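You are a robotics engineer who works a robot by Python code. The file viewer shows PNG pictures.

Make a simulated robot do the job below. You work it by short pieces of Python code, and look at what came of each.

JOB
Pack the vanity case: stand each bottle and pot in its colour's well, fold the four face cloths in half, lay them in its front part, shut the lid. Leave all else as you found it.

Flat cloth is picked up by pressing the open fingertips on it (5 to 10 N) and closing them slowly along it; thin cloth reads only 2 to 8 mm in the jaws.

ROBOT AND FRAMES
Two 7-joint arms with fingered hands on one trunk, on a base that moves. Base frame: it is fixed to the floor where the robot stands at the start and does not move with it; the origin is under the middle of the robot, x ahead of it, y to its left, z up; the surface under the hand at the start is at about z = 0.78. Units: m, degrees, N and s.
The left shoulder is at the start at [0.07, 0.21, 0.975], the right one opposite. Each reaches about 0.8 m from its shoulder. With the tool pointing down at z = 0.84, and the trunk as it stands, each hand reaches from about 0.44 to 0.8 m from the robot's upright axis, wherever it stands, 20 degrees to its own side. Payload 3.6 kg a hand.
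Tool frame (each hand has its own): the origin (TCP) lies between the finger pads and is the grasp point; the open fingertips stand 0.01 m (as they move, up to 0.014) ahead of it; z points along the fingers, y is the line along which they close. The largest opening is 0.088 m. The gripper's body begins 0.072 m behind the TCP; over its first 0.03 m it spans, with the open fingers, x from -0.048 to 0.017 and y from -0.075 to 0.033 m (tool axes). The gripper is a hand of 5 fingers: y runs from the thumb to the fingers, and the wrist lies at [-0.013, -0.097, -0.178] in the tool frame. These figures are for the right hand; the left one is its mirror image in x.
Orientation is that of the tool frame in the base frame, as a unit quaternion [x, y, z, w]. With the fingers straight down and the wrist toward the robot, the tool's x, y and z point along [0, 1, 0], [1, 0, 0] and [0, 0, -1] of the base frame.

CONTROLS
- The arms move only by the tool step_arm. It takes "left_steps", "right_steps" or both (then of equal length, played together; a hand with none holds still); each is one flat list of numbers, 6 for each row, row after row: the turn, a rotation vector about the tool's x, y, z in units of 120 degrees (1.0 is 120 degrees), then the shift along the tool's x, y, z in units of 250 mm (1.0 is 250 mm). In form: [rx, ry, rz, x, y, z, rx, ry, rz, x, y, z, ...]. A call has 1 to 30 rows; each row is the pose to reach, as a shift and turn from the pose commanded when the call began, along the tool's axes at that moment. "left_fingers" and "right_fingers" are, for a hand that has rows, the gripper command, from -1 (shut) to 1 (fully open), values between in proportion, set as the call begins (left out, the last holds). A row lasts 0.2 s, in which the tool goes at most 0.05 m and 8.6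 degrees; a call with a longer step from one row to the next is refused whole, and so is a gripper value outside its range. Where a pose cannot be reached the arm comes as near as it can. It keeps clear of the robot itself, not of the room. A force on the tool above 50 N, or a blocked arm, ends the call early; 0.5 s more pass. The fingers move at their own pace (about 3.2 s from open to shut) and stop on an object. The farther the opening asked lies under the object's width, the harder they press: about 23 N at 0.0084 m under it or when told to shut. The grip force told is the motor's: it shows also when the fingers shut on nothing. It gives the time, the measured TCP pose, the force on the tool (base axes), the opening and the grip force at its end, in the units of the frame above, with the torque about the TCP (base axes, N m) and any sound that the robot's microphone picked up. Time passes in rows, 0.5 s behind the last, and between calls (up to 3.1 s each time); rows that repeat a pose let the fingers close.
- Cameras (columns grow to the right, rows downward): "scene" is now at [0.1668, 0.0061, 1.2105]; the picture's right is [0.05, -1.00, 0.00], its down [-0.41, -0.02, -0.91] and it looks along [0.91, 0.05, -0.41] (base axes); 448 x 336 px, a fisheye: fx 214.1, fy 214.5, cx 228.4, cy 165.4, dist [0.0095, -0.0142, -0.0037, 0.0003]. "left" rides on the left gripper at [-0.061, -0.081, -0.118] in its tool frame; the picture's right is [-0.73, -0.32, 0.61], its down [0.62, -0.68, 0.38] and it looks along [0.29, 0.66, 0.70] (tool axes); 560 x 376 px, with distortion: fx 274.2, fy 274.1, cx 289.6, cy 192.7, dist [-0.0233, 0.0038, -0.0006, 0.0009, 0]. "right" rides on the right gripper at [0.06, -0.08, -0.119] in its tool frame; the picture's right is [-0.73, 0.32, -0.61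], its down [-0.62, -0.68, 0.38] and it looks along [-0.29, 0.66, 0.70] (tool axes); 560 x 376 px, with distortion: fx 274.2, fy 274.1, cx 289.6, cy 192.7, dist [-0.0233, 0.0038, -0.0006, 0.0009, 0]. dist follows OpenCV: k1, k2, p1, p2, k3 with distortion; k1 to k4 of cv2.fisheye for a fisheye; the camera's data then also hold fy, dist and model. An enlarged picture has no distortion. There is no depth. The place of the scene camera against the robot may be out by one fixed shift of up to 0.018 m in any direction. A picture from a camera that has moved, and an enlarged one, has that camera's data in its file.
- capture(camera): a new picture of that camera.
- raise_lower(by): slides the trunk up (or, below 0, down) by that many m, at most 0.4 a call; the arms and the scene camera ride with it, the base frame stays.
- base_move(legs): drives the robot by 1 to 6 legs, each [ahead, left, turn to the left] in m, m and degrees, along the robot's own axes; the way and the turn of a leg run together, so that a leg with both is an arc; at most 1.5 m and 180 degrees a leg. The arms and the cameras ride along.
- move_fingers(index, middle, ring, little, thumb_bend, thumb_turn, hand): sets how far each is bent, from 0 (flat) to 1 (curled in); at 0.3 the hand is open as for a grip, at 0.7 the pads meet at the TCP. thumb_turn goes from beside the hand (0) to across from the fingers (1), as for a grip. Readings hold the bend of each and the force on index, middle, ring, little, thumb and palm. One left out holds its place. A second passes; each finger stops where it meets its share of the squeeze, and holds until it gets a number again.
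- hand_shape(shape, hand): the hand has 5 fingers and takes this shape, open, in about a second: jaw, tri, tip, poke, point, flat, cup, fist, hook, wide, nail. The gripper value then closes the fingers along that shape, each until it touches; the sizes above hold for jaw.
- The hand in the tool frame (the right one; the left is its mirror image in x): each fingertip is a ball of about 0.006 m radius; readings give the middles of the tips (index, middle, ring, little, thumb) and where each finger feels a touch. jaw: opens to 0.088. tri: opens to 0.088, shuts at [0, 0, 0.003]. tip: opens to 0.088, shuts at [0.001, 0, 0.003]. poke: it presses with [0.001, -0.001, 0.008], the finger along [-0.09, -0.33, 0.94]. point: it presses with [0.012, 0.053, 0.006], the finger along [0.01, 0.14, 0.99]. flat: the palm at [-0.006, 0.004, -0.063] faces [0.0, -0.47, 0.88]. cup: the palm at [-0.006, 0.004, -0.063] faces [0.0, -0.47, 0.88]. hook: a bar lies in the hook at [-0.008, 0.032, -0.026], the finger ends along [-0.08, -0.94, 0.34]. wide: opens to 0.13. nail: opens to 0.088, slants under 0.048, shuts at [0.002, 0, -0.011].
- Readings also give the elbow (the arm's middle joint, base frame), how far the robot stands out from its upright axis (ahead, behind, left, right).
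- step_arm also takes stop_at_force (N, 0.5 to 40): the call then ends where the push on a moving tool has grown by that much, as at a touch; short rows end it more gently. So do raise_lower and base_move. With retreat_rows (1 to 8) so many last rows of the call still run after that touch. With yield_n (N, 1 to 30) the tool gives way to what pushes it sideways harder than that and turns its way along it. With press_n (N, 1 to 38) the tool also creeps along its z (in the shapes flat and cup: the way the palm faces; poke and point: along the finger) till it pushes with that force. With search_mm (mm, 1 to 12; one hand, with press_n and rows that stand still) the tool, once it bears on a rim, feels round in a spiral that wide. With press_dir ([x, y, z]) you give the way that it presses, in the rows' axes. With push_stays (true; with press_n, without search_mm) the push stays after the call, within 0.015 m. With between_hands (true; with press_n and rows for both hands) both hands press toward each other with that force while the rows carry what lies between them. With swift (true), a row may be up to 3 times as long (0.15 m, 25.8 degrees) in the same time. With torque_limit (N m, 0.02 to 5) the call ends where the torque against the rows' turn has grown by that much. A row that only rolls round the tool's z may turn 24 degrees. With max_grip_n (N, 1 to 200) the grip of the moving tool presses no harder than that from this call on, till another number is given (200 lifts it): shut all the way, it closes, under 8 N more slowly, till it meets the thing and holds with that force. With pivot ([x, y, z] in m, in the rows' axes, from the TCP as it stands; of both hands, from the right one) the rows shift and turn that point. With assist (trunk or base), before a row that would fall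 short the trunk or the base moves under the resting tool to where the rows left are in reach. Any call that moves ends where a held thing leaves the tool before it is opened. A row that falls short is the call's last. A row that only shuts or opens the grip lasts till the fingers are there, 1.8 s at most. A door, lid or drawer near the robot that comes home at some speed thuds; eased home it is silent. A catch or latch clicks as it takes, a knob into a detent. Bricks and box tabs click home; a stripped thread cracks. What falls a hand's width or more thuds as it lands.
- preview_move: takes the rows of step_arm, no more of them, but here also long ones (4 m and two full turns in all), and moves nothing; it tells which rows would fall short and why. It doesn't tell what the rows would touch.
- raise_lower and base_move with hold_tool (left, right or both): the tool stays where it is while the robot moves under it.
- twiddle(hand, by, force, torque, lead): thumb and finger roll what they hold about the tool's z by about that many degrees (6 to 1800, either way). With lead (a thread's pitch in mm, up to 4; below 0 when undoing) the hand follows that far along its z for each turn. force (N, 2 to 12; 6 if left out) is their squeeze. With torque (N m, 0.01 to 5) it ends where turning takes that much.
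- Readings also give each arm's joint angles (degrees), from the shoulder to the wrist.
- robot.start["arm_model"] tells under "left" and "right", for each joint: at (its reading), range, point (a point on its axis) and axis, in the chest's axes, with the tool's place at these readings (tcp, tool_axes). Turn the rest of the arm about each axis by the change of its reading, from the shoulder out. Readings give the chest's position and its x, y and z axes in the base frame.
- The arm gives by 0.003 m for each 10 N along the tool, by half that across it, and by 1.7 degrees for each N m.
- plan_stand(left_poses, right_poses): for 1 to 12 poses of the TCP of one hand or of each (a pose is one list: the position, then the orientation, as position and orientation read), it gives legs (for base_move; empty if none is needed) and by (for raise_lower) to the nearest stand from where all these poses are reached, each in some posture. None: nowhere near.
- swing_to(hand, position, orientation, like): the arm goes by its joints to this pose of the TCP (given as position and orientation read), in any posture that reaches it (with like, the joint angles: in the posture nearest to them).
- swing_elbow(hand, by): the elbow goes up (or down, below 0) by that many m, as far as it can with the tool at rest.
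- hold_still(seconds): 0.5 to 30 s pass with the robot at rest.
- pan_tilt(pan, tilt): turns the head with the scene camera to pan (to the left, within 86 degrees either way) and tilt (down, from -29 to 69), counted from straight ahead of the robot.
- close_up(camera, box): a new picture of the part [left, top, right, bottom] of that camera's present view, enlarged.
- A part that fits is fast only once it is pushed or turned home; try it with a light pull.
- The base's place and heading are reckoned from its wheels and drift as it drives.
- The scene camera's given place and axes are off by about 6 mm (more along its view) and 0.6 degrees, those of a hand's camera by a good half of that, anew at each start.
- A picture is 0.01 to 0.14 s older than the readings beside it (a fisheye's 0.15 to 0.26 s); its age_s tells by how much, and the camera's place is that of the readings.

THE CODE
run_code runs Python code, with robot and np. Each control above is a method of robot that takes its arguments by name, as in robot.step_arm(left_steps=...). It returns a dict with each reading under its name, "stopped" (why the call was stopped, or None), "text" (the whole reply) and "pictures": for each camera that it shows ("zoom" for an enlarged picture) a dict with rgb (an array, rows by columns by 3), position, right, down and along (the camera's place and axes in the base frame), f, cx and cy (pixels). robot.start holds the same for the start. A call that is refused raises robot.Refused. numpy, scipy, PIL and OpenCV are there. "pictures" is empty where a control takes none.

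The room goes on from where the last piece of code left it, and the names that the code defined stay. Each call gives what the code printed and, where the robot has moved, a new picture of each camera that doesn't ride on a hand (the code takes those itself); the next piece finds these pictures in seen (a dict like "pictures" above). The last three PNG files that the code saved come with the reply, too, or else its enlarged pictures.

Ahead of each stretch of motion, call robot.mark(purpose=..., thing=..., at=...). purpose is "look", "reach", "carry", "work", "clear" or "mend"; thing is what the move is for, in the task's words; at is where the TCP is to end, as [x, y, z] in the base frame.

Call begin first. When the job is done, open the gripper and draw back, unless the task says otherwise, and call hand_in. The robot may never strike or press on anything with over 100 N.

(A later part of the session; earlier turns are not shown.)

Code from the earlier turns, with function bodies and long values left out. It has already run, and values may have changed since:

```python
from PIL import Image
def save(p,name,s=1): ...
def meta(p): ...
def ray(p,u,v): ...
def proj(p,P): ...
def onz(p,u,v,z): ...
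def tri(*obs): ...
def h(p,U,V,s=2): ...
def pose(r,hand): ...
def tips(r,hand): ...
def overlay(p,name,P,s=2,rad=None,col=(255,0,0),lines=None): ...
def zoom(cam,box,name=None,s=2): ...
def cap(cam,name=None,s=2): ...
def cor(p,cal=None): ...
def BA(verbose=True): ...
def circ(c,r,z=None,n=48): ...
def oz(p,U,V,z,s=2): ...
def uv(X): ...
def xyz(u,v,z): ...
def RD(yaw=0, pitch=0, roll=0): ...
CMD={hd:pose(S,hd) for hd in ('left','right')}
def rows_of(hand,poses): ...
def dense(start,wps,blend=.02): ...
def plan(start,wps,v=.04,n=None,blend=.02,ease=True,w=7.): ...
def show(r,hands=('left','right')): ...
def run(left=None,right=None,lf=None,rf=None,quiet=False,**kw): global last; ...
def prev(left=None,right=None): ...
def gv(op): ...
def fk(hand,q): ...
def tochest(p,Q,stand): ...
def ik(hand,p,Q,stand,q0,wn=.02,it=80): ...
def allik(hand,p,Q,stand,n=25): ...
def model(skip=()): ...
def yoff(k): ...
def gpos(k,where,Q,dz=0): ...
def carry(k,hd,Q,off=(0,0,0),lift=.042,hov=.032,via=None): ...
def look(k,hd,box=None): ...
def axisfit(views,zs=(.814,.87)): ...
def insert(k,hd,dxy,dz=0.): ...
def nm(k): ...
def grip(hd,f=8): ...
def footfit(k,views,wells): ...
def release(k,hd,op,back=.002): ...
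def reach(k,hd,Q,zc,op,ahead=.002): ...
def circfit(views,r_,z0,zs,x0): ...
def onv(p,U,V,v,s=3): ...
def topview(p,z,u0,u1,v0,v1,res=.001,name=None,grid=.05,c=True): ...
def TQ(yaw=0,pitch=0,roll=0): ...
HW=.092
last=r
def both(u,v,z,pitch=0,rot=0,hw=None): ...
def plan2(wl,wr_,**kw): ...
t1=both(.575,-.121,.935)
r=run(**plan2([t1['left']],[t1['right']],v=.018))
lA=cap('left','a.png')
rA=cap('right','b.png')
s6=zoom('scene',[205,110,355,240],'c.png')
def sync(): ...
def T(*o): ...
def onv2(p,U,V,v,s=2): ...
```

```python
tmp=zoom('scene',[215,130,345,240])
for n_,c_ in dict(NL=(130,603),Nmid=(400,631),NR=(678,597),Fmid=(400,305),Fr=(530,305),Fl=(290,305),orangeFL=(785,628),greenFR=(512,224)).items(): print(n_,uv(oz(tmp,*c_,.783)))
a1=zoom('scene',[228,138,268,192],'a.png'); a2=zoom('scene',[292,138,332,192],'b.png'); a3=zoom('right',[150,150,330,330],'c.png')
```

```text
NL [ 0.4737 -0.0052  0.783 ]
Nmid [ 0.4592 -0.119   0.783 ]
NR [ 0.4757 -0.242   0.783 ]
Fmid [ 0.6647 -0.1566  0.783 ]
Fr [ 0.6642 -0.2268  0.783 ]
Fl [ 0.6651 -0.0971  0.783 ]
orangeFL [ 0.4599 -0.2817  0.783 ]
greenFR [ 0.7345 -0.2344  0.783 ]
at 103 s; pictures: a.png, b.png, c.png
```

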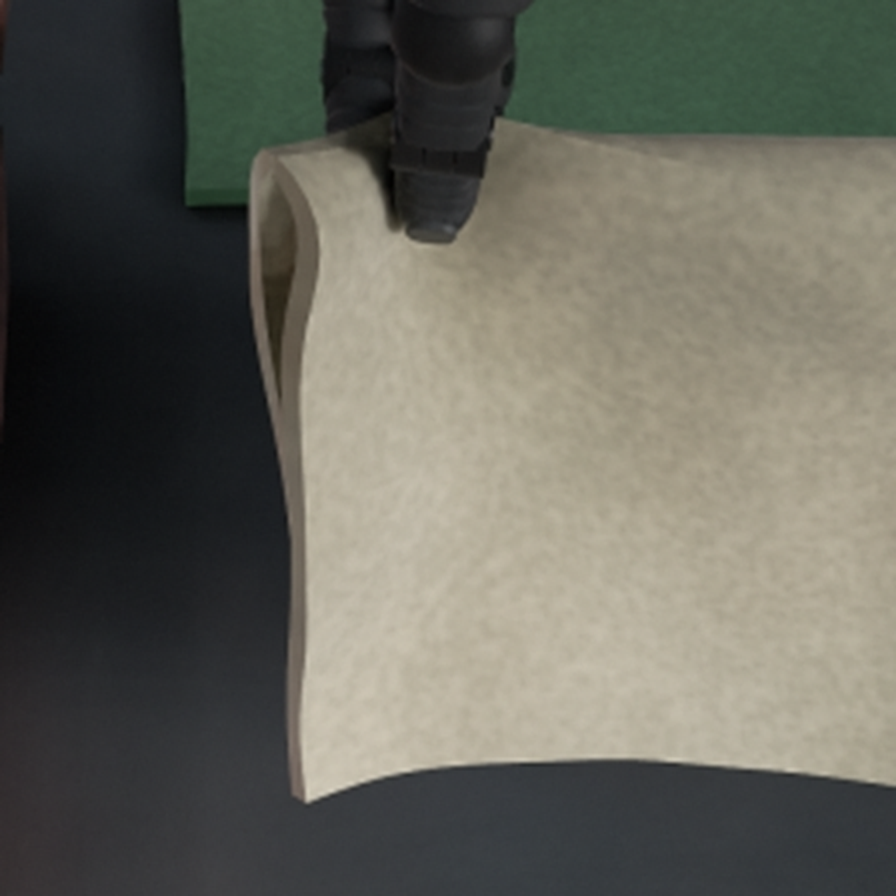

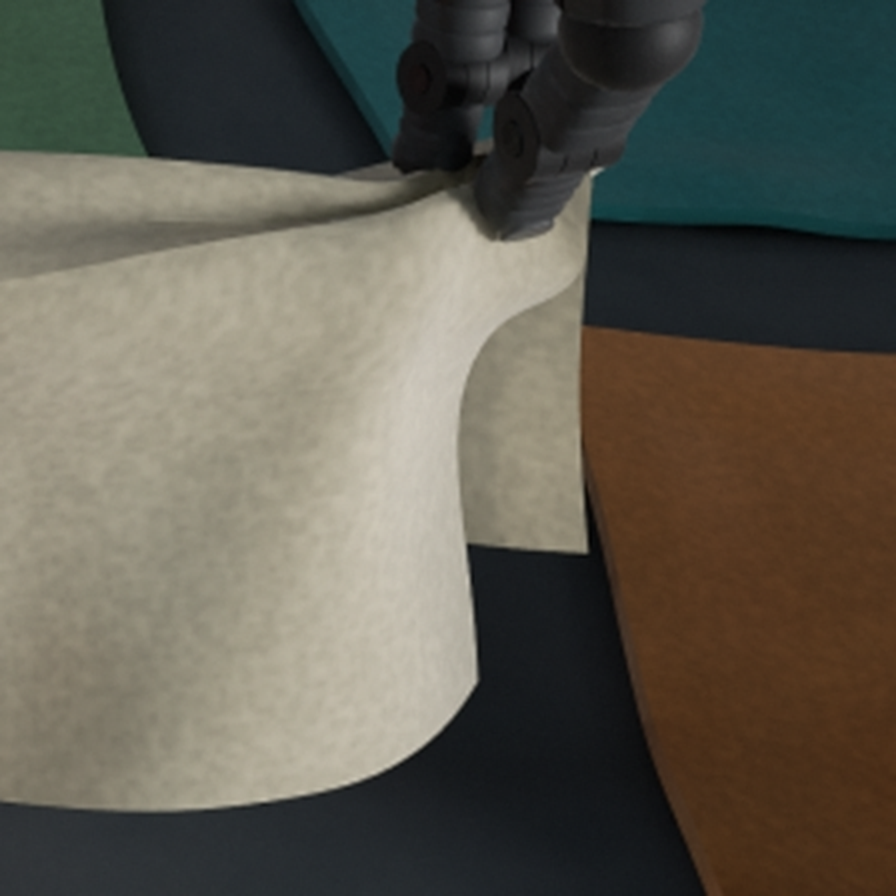

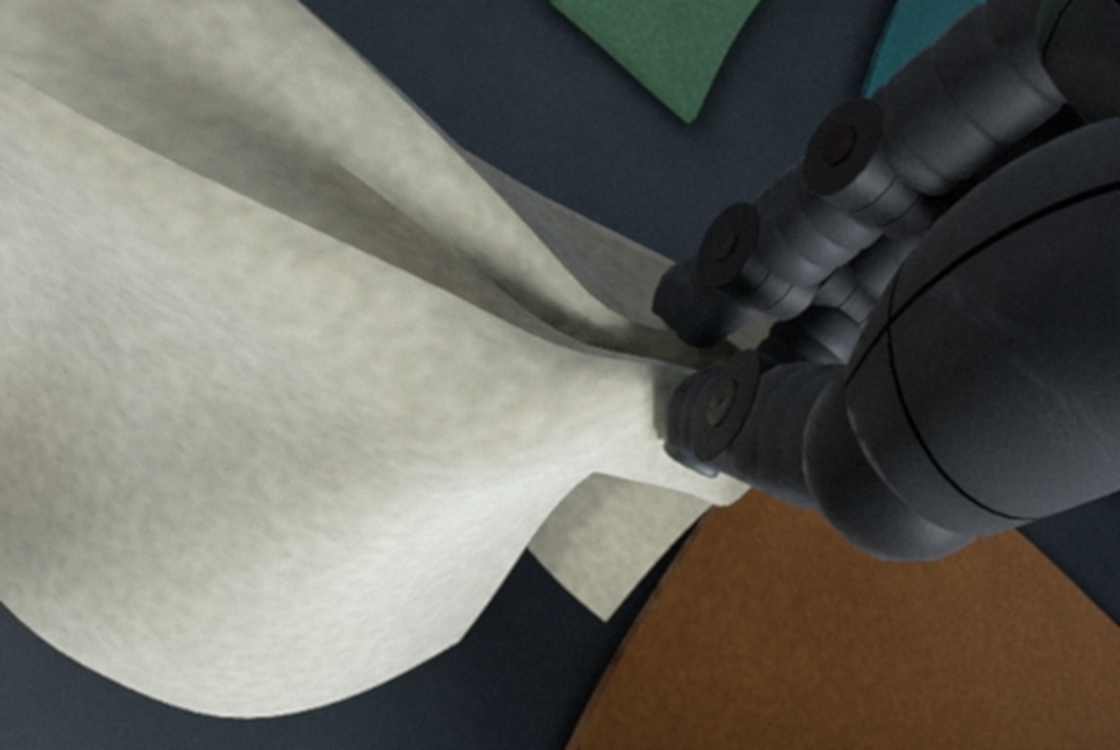

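```python
VC=.2065
def W2(lst,**kw):
    s_=[both(*x) for x in lst]
    return plan2([x['left'] for x in s_],[x['right'] for x in s_],**kw)
pl=W2([(.55,-.07,.95),(.47,.16,.945),(.452,VC,.925),(.452,VC,.897)],v=.03,blend=.03)
print(len(pl['left']),prev(**pl))
s_=[both(*x) for x in [(.55,-.07,.95),(.47,.16,.945),(.452,VC,.897),(.5,VC,.887),(.555,VC,.852),(.6,VC,.808),(.6,VC,.9)]]
print(prev(left=[x['left'] for x in s_],right=[x['right'] for x in s_]))
```

```text
15 every row is in reach
left fingertips at the last pose, as now bent (base frame): [[0.498, 0.205, 0.892], [0.498, 0.222, 0.894], [0.497, 0.237, 0.95], [0.497, 0.246, 0.954], [0.486, 0.212, 0.894]]
right fingertips at the last pose, as now bent (base frame): [[0.47, 0.041, 0.893], [0.467, 0.025, 0.895], [0.457, 0.013, 0.952], [0.455, 0.003, 0.957], [0.455, 0.035, 0.895]]
every row is in reach
left fingertips at the last pose, as now bent (base frame): [[0.644, 0.179, 0.895], [0.644, 0.197, 0.897], [0.642, 0.211, 0.954], [0.643, 0.22, 0.958], [0.632, 0.186, 0.897]]
right fingertips at the last pose, as now bent (base frame): [[0.615, 0.016, 0.895], [0.613, -0.001, 0.897], [0.602, -0.012, 0.954], [0.601, -0.022, 0.96], [0.601, 0.009, 0.897]]
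at 103 s; pictures: scene
```

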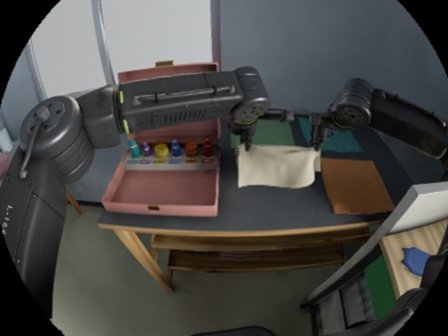

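```python
robot.mark(purpose='carry',thing='beige face cloth',at=[float(x) for x in xyz(.6,VC-HW,.808)])
r=run(**pl)
print(r['right_joint angles'],r['left_joint angles'])
lA=cap('left','a.png'); rA=cap('right','b.png'); s6=zoom('scene',[85,130,235,260],'c.png')
```

```text
t 107.5 stopped None
  left [0.4969 0.2141 0.8955] uv [0.4515 0.2982 0.8955] err mm [-0.6 -0.2 -1.5] deg 0.5 F [0.0, -0.5, -0.1] open 0.0 grip 20.2 ff [0.0, 0.0, 0.0, 0.0, 0.1, 0.0]
  right [0.4648 0.0334 0.8966] uv [0.4517 0.1146 0.8966] err mm [-0.3  0.2 -0.4] deg 0.2 F [0.7, 0.5, 0.0] open 0.0 grip 19.9 ff [0.0, 0.0, 0.1, 0.0, 0.1, 0.1]
[124.7, 5.9, -119.0, 111.4, 78.7, -69.4, 116.6] [110.1, 63.9, -109.3, 123.8, 65.8, -61.2, 58.0]
at 108 s; pictures: scene, a.png, b.png, c.png
```

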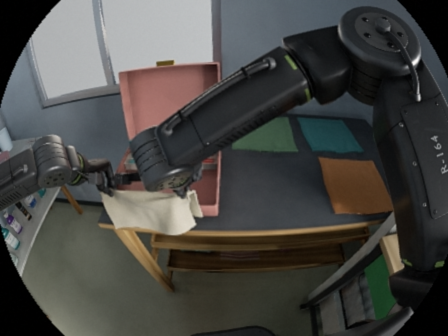

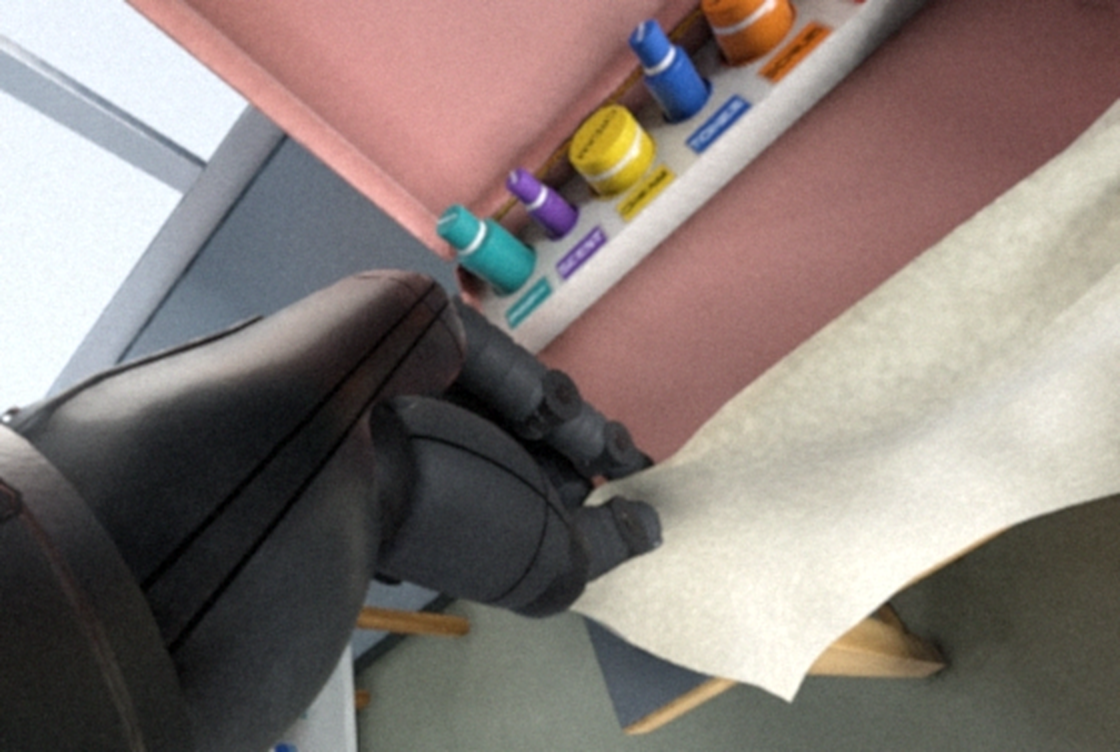

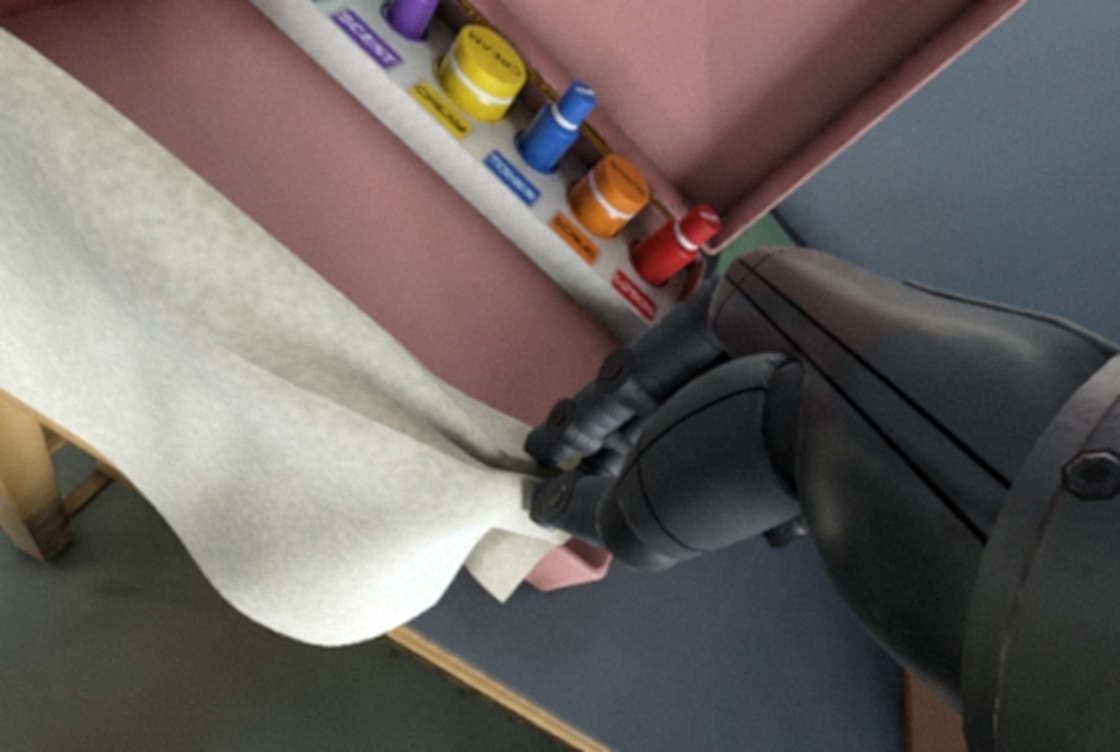

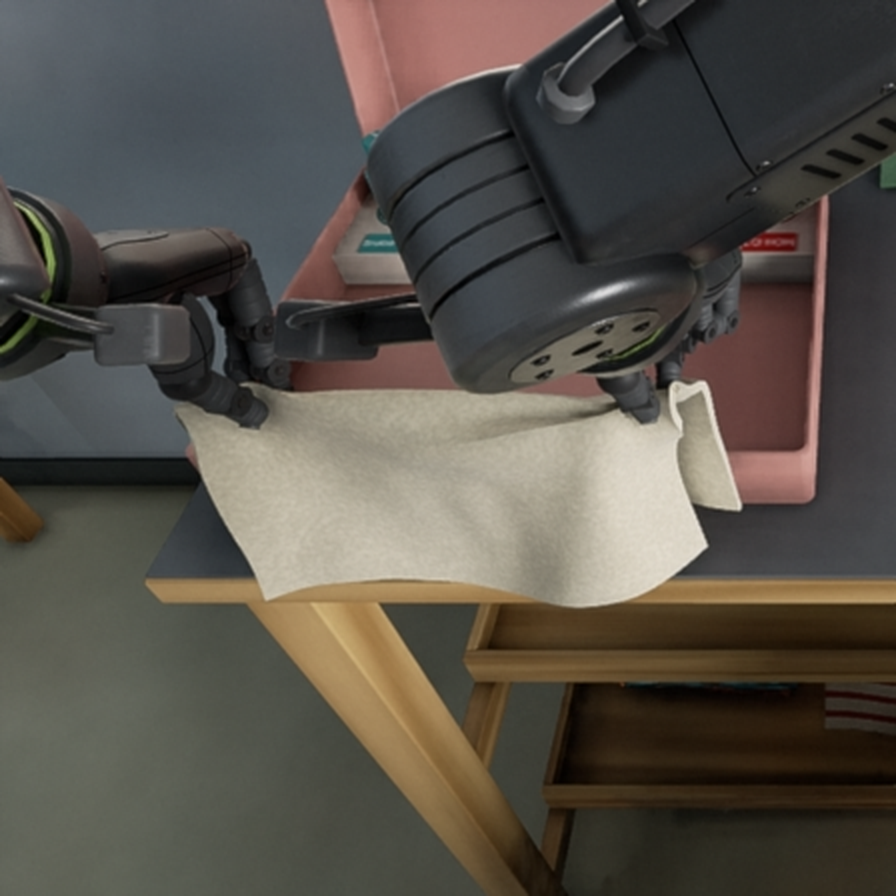

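```python
pl=W2([(.468,VC,.882),(.51,VC,.866),(.565,VC,.845),(.598,VC,.81)],v=.014,blend=.02)
print(len(pl['left']))
r=run(**pl)
lA=cap('left','a.png'); rA=cap('right','b.png'); s6=zoom('scene',[95,125,235,235],'c.png')
```

```text
14
t 111.1 stopped None
  left [0.6406 0.188  0.8088] uv [0.5975 0.2978 0.8088] err mm [-0.6 -0.6 -1.2] deg 0.5 F [-0.7, -1.1, 0.0] open 0.0 grip 20.3 ff [0.1, 0.0, 0.0, 0.0, 0.1, 0.1]
  right [0.6082 0.0074 0.8096] uv [0.5974 0.1143 0.8096] err mm [-0.6 -0.1 -0.4] deg 0.2 F [0.1, 0.7, -0.4] open 0.0 grip 20.0 ff [0.1, 0.0, 0.0, 0.0, 0.1, 0.0]
at 111 s; pictures: scene, a.png, b.png, c.png
```

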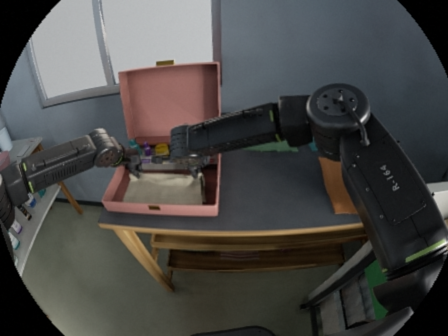

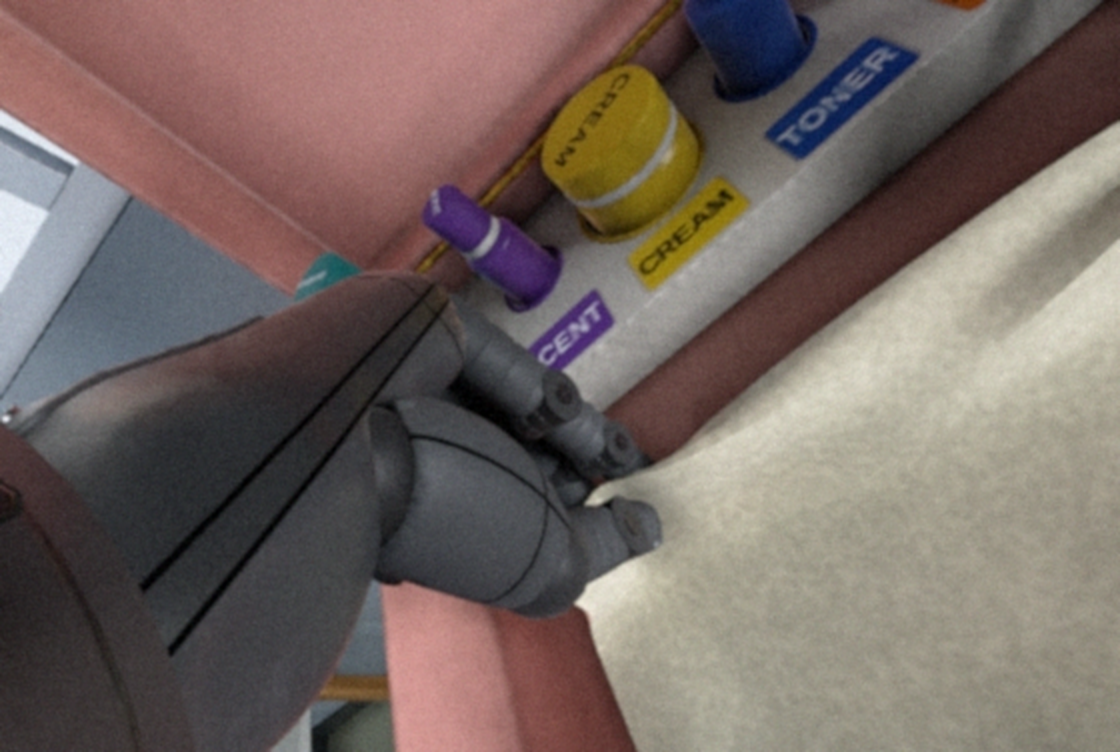

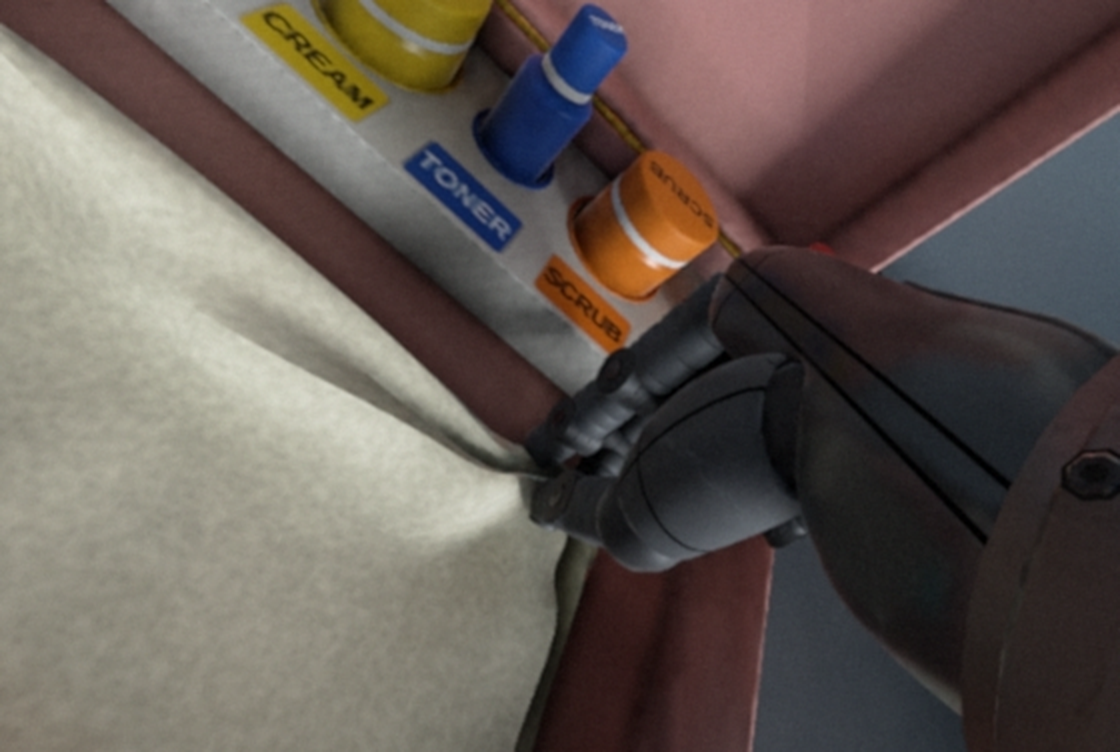

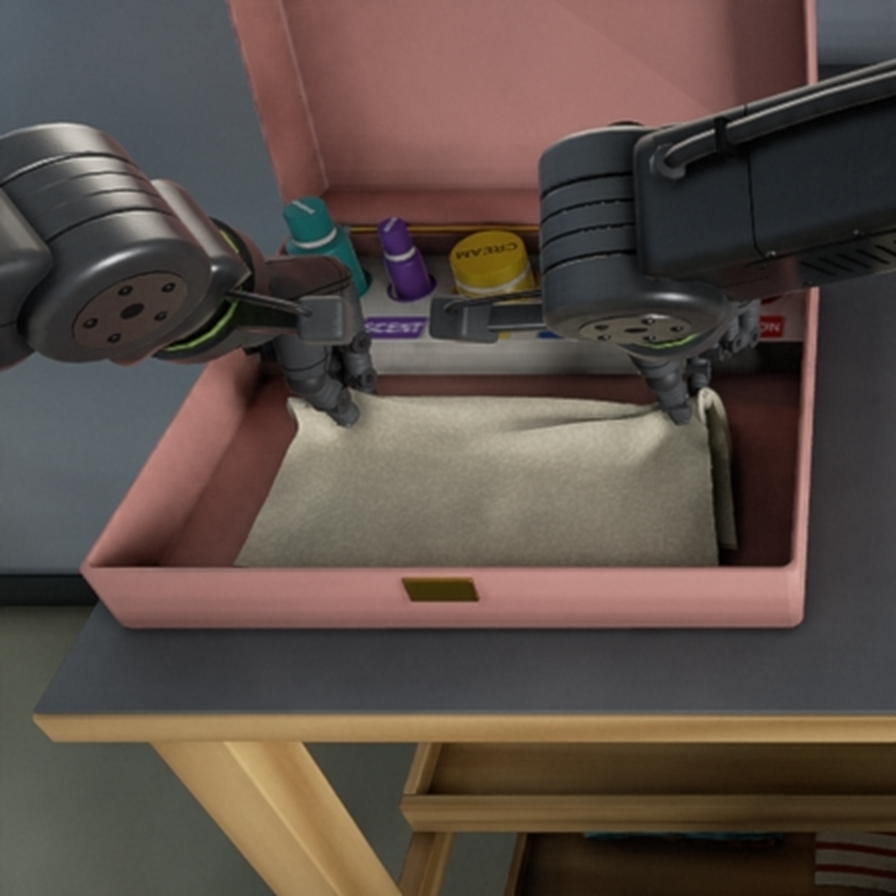

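```python
print(uv(oz(s6,737,549,.789)),uv(oz(s6,235,565,.793)),uv(oz(s6,718,565,.793)))
robot.mark(purpose='clear',thing='beige face cloth',at=[float(x) for x in xyz(.59,VC-HW,.9)])
s_=[both(.598,VC,z_) for z_ in (.81,.81,.811,.813,.818,.83,.85,.875,.895,.905)]
r=run(left=[x['left'] for x in s_],right=[x['right'] for x in s_],lf=gv(.045),rf=gv(.045))
lA=cap('left','a.png'); rA=cap('right','b.png'); s6=zoom('scene',[95,125,235,235],'c.png')
```

```text
[0.5085 0.0781 0.789 ] [0.4963 0.3235 0.793 ] [0.4956 0.0861 0.793 ]
t 114.5 stopped None
  left [0.6409 0.1891 0.9037] uv [0.5976 0.2989 0.9037] err mm [-0.3  0.5 -1.3] deg 0.6 F [-0.2, 0.2, 0.0] open 0.045 grip 0.1 ff [0.0, 0.1, 0.0, 0.1, 0.1, 0.1]
  right [0.608  0.0078 0.9045] uv [0.5971 0.1146 0.9045] err mm [-0.8  0.3 -0.5] deg 0.2 F [0.0, -0.4, -0.9] open 0.0452 grip 0.1 ff [0.0, 0.0, 0.1, 0.1, 0.0, 0.1]
at 115 s; pictures: scene, a.png, b.png, c.png
```

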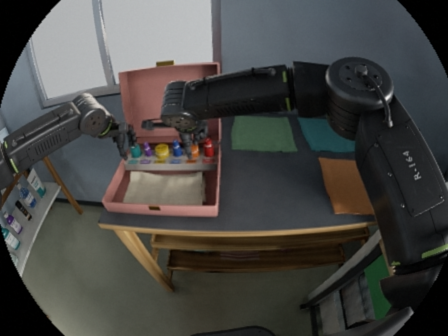

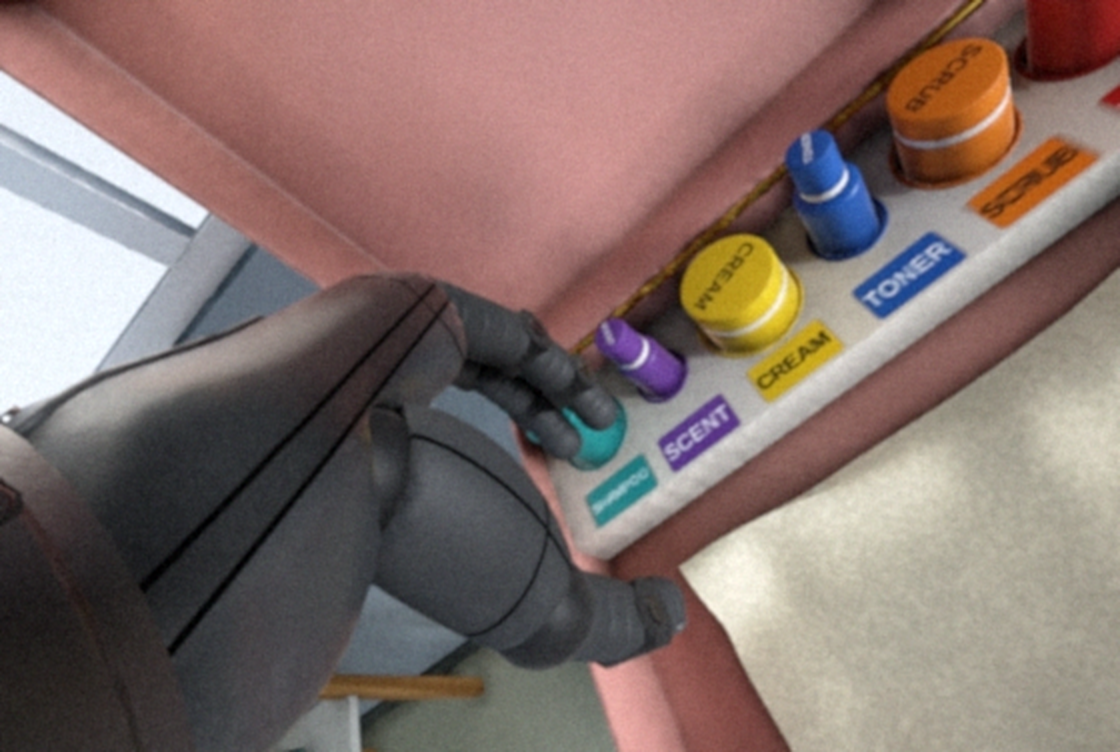

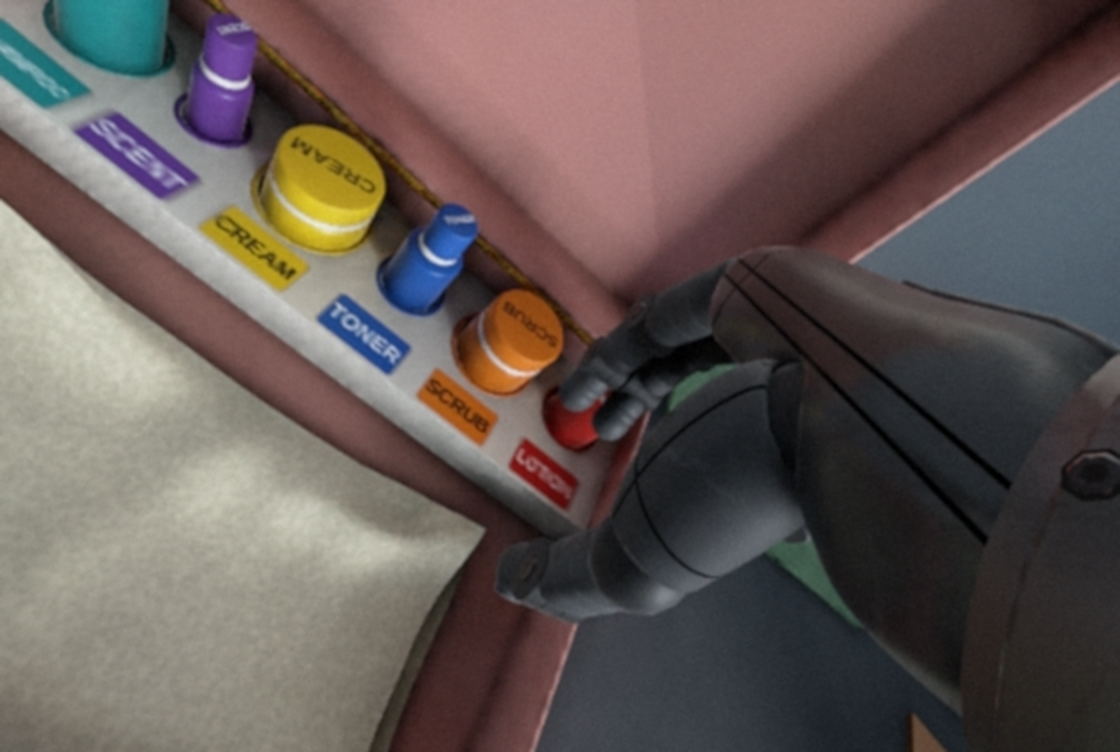

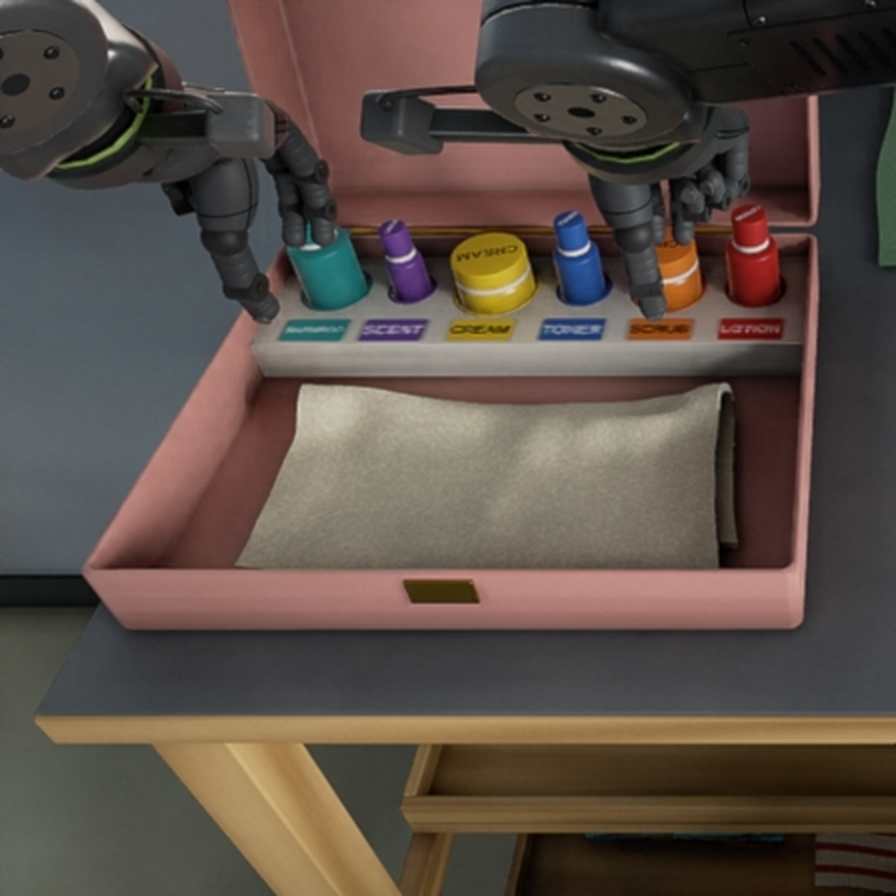

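```python
zl_=zoom('left',[440,200,560,376],'a.png'); zr_=zoom('right',[0,250,240,376],'b.png')
print(uv(oz(zl_,1119,749,.79)),uv(oz(zl_,0,749,.79)),uv(oz(zr_,0,749,.79)),uv(oz(zr_,1119,749,.79)))
print('foldL',T((s6,303,384),(lA,680,567)),'foldR',T((s6,727,384),(rA,485,528)))
```

```text
[0.5029 0.2313 0.79  ] [0.5596 0.385  0.79  ] [0.4869 0.1782 0.79  ] [0.5361 0.0406 0.79  ]
foldL (array([0.6091, 0.3254, 0.8094]), [0.4, 0.4]) foldR (array([0.6195, 0.0917, 0.7989]), [0.4, 0.4])
at 115 s; pictures: a.png, b.png
```

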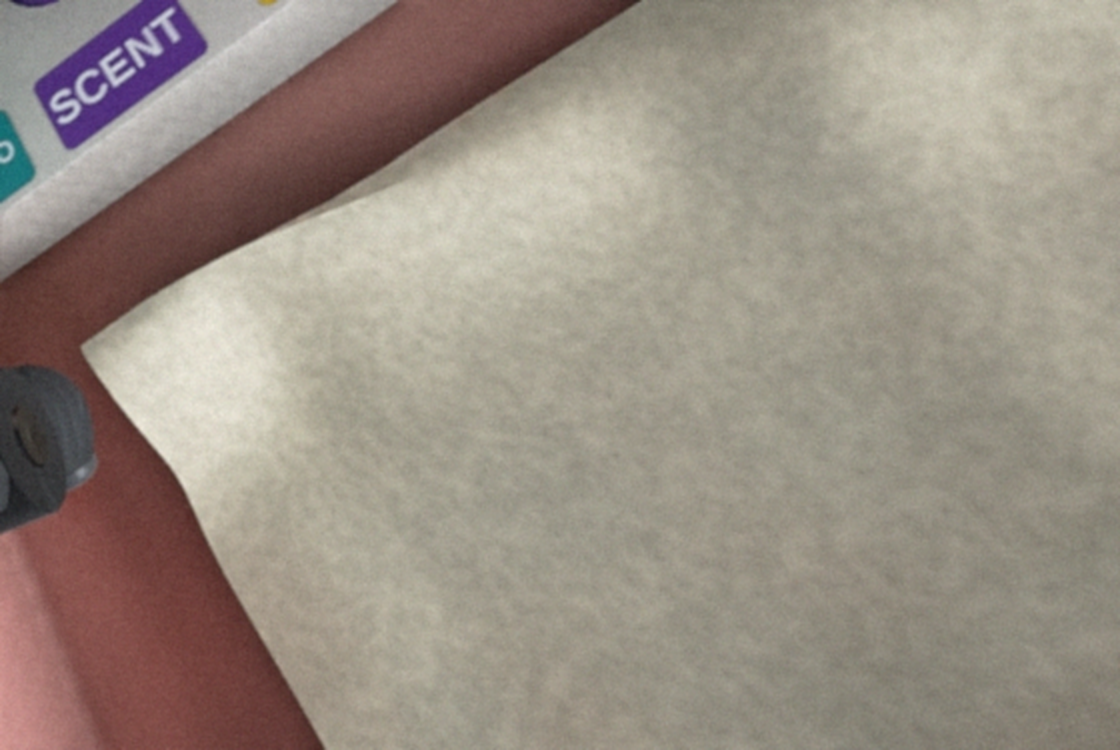

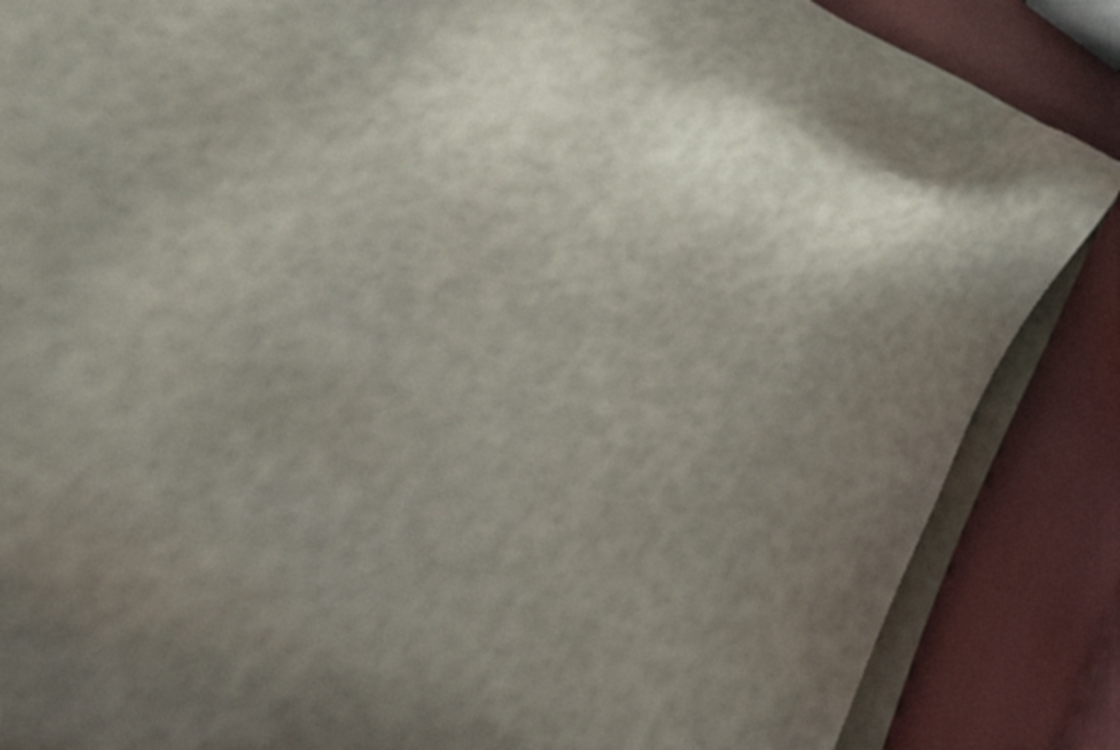

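```python
sync()
robot.mark(purpose='reach',thing='orange face cloth',at=[float(x) for x in xyz(.58,-.305,.793)])
pl=plan2([(xyz(.53,.21,.93),TQ())],[(xyz(.59,-.05,.895),TQ()),(xyz(.58,-.305,.84),TQ(-5)),(xyz(.58,-.305,.798),TQ(-5))],v=.04,blend=.035)
print(len(pl['left']),prev(**pl)[:200])
r=run(**pl,lf=gv(.05),rf=gv(.05)); print(uv(r['right_elbow']))
lA=cap('left','a.png'); s6=zoom('scene',[200,100,420,260],'c.png')
topview(lA,.792,.44,.68,.03,.39,res=.0004,name='b.png',grid=.02)
```

```text
13 every row is in reach
left fingertips at the last pose, as now bent (base frame): [[0.584, 0.102, 0.927], [0.587, 0.116, 0.927], [0.556, 0.135, 0.976], [0.556, 0.144, 0.982], [0.529, 0.119, 0.927]]
ri
t 118.6 stopped None
  left [0.5577 0.1137 0.9302] uv [0.529  0.21   0.9302] err mm [-1.   0.2  0.2] deg 0.2 F [-0.1, 0.0, -0.1] open 0.0493 grip 0.1 ff [0.0, 0.0, 0.1, 0.0, 0.0, 0.0]
  right [ 0.5193 -0.4027  0.7991] uv [ 0.582  -0.3051  0.7991] err mm [ 2.  -0.4  1.1] deg 0.5 F [-0.1, 0.2, -0.9] open 0.0505 grip 0.0 ff [0.0, 0.1, 0.0, 0.0, 0.0, 0.0]
[ 0.2519 -0.466   1.069 ]
at 119 s; pictures: scene, a.png, c.png, b.png
```

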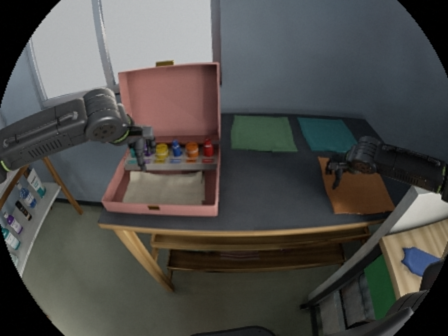

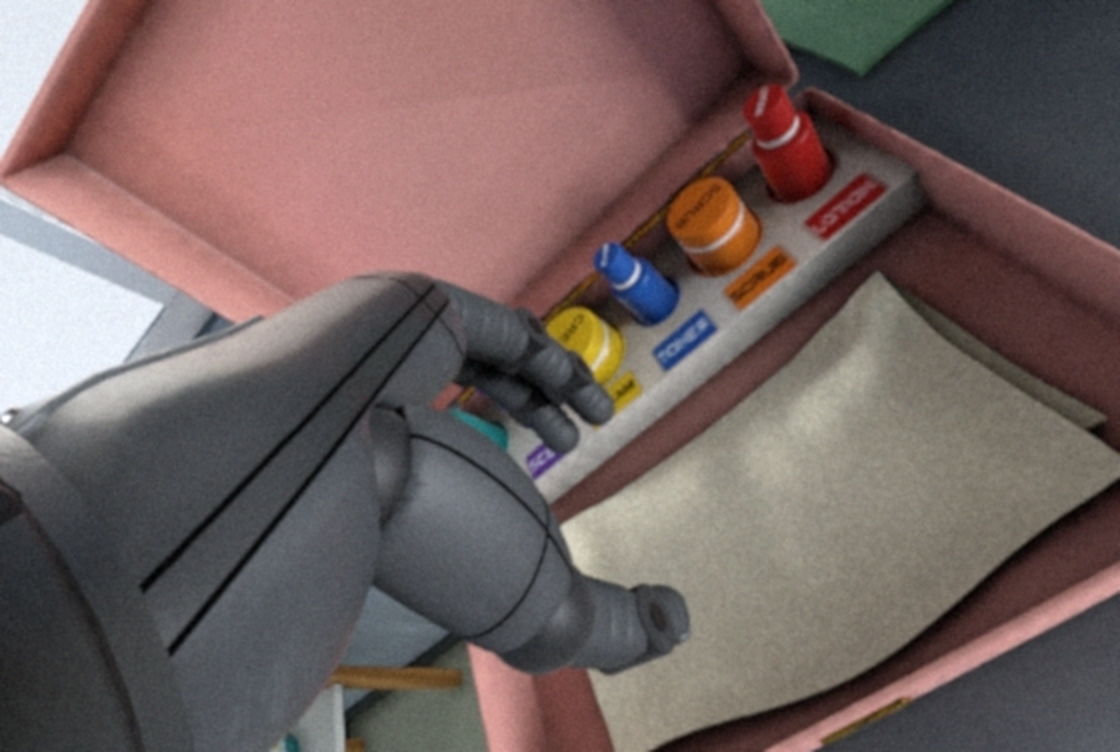

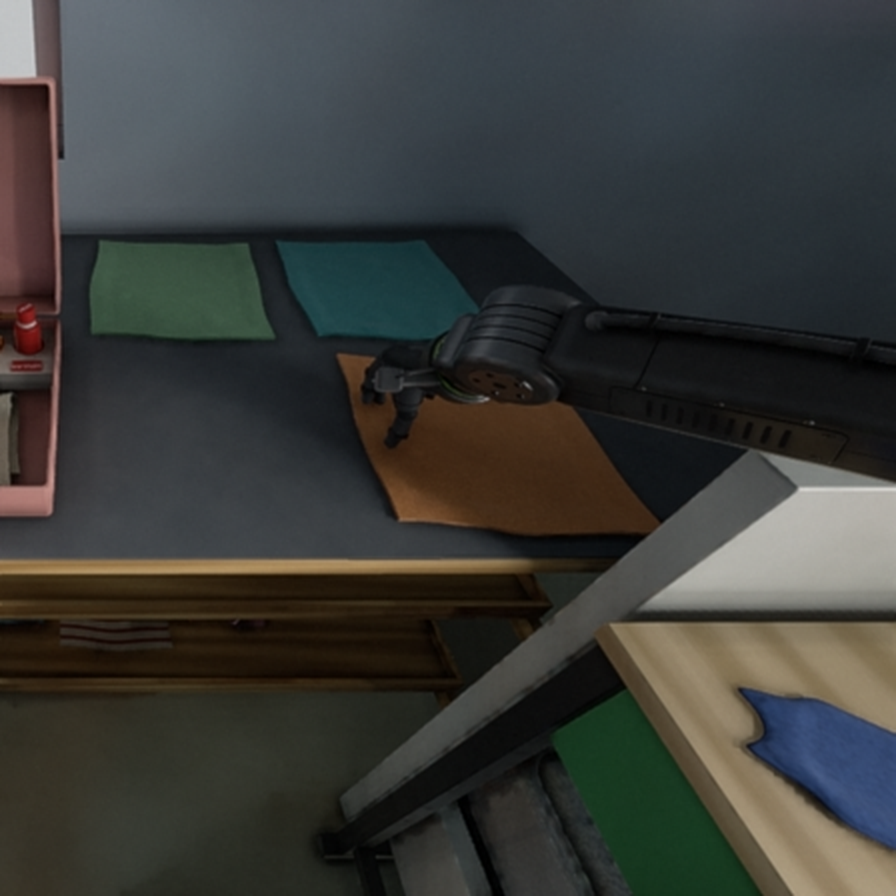

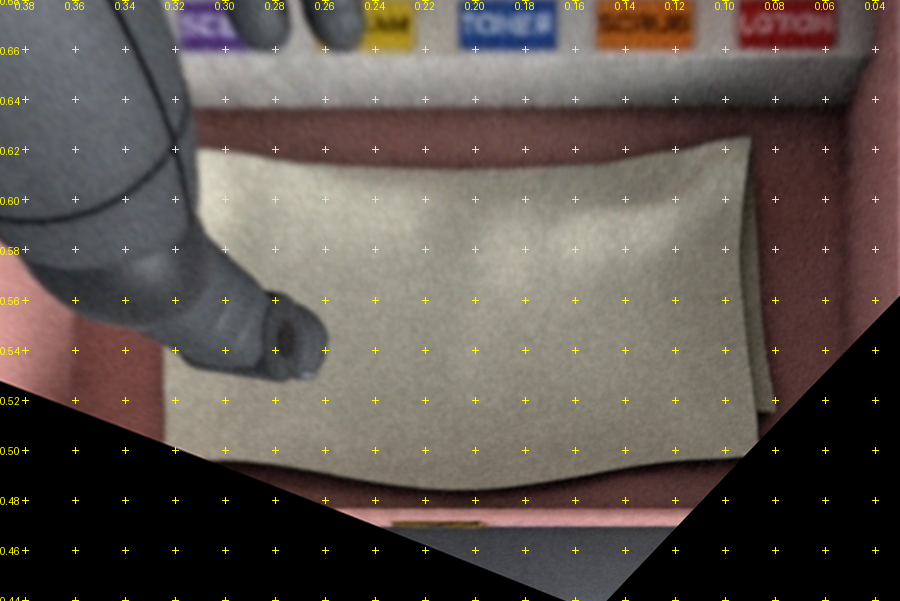

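```python
robot.mark(purpose='carry',thing='orange face cloth',at=[float(x) for x in xyz(.58,-.025,.793)])
r=run(right=[(xyz(.58,-.305,.7935),TQ(-5))]*3,press_n=4)
z_=r['right_position'][2]
ps=plan(CMD['right'],[(xyz(.58,-.025,z_),TQ(0))],v=.022)
r=run(right=ps,press_n=4)
s6=zoom('scene',[200,100,420,260],'c.png')
topview(s6,.783,.4,.8,-.6,.1,name='b.png')
```

```text
t 119.5 stopped None
  right [ 0.5192 -0.4029  0.7926] uv [ 0.582  -0.3053  0.7926] err mm [ 1.9 -0.6 -0.9] deg 0.4 F [0.5, -1.3, 3.6] open 0.0508 grip 0.1 ff [0.1, 0.0, 0.1, 0.1, 0.0, 0.0]
t 123.2 stopped None
  right [ 0.5669 -0.1269  0.792 ] uv [ 0.5804 -0.0252  0.792 ] err mm [ 0.3 -0.3 -0.6] deg 0.4 F [0.5, -2.6, 2.1] open 0.0335 grip 1.2 ff [0.1, 0.1, 0.1, 0.1, 0.0, 0.0]
at 123 s; pictures: scene, c.png, b.png
```

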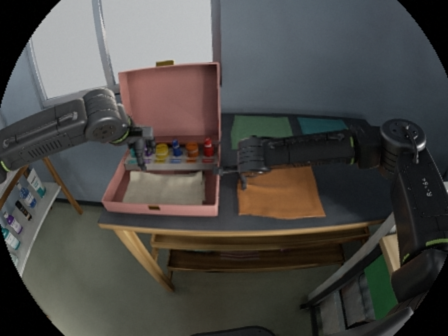

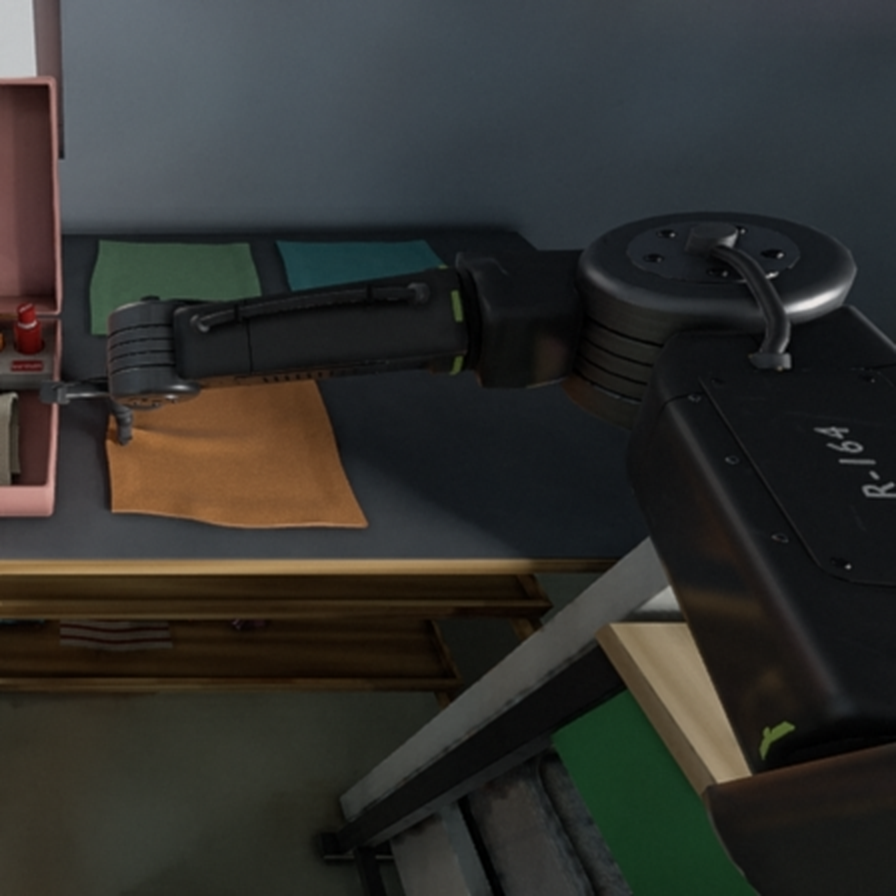

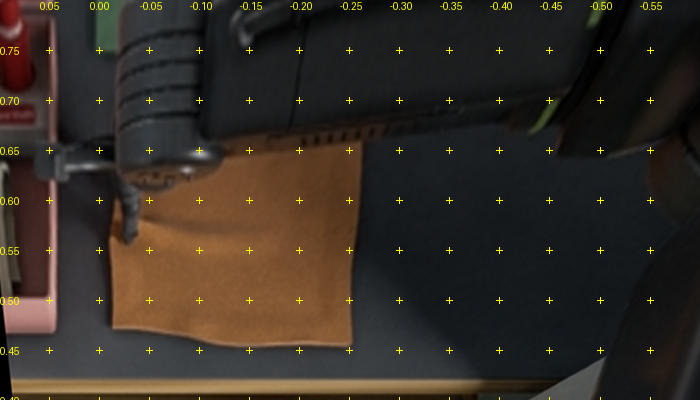

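```python
robot.mark(purpose='reach',thing='orange face cloth',at=[float(x) for x in xyz(.566,-.226,.793)])
t1=both(.572,-.135,.845,rot=-3)
pl=plan2([(xyz(.55,.09,.91),TQ()),(t1['left'][0]+[0,0,.02],t1['left'][1]),t1['left']],[(xyz(.58,-.027,.83),TQ()),(xyz(.575,-.13,.85),TQ(-2)),t1['right']],v=.034,blend=.025)
for a_,b_ in zip(pl['left'],pl['right']): print(uv(a_[0]),uv(b_[0]))
t_=prev(**pl); print(t_[:150])
assert 'every row' in t_
r=run(**pl,lf=gv(.05),rf=gv(.05))
def tops(u0=.42,u1=.76,v0=-.32,v1=.04,z=.783):
    s_=zoom('scene',[215,125,345,240]); l_=cap('left'); r_=cap('right')
    ims=[]
    for p in (s_,l_,r_):
        topview(p,z,u0,u1,v0,v1,res=.0006,name='t.png',grid=.02); ims.append(Image.open('t.png').copy())
    im=Image.new('RGB',(ims[0].width*3,ims[0].height))
    for i,x in enumerate(ims): im.paste(x,(i*x.width,0))
    im.save('a.png'); return s_,l_,r_
s6,lA,rA=tops()
```

```text
[0.5326 0.1941 0.9274] [ 0.5802 -0.0258  0.8056]
[0.5379 0.1623 0.9221] [ 0.5797 -0.0343  0.8301]
[0.5432 0.1305 0.9168] [ 0.5784 -0.0607  0.8365]
[0.5486 0.0987 0.9113] [ 0.5771 -0.0875  0.8417]
[0.5545 0.0679 0.9025] [ 0.5758 -0.1142  0.8469]
[0.5606 0.0375 0.8922] [ 0.5741 -0.1413  0.8493]
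[0.5667 0.0071 0.882 ] [ 0.5719 -0.1685  0.848 ]
[ 0.5728 -0.0233  0.8717] [ 0.5697 -0.1956  0.8466]
[ 0.5766 -0.0423  0.8564] [ 0.568  -0.2174  0.8455]
[ 0.5768 -0.0431  0.845 ] [ 0.5672 -0.2269  0.845 ]
every row is in reach
left fingertips at the last pose, as now bent (base frame): [[0.587, -0.158, 0.842], [0.59, -0.144, 0.842], [0.557, -0.122, 0.89
t 125.9 stopped None
  left [ 0.5584 -0.1439  0.8447] uv [ 0.575  -0.0434  0.8447] err mm [-1.8  0.  -0.3] deg 0.2 F [-0.1, 0.4, 0.3] open 0.0493 grip 0.0 ff [0.0, 0.1, 0.0, 0.0, 0.1, 0.1]
  right [ 0.519  -0.3228  0.8446] uv [ 0.5677 -0.2265  0.8446] err mm [ 0.6  0.3 -0.4] deg 0.3 F [0.6, -0.5, -0.4] open 0.0485 grip 0.0 ff [0.0, 0.0, 0.0, 0.0, 0.1, 0.0]
at 126 s; pictures: scene, t.png, a.png
```

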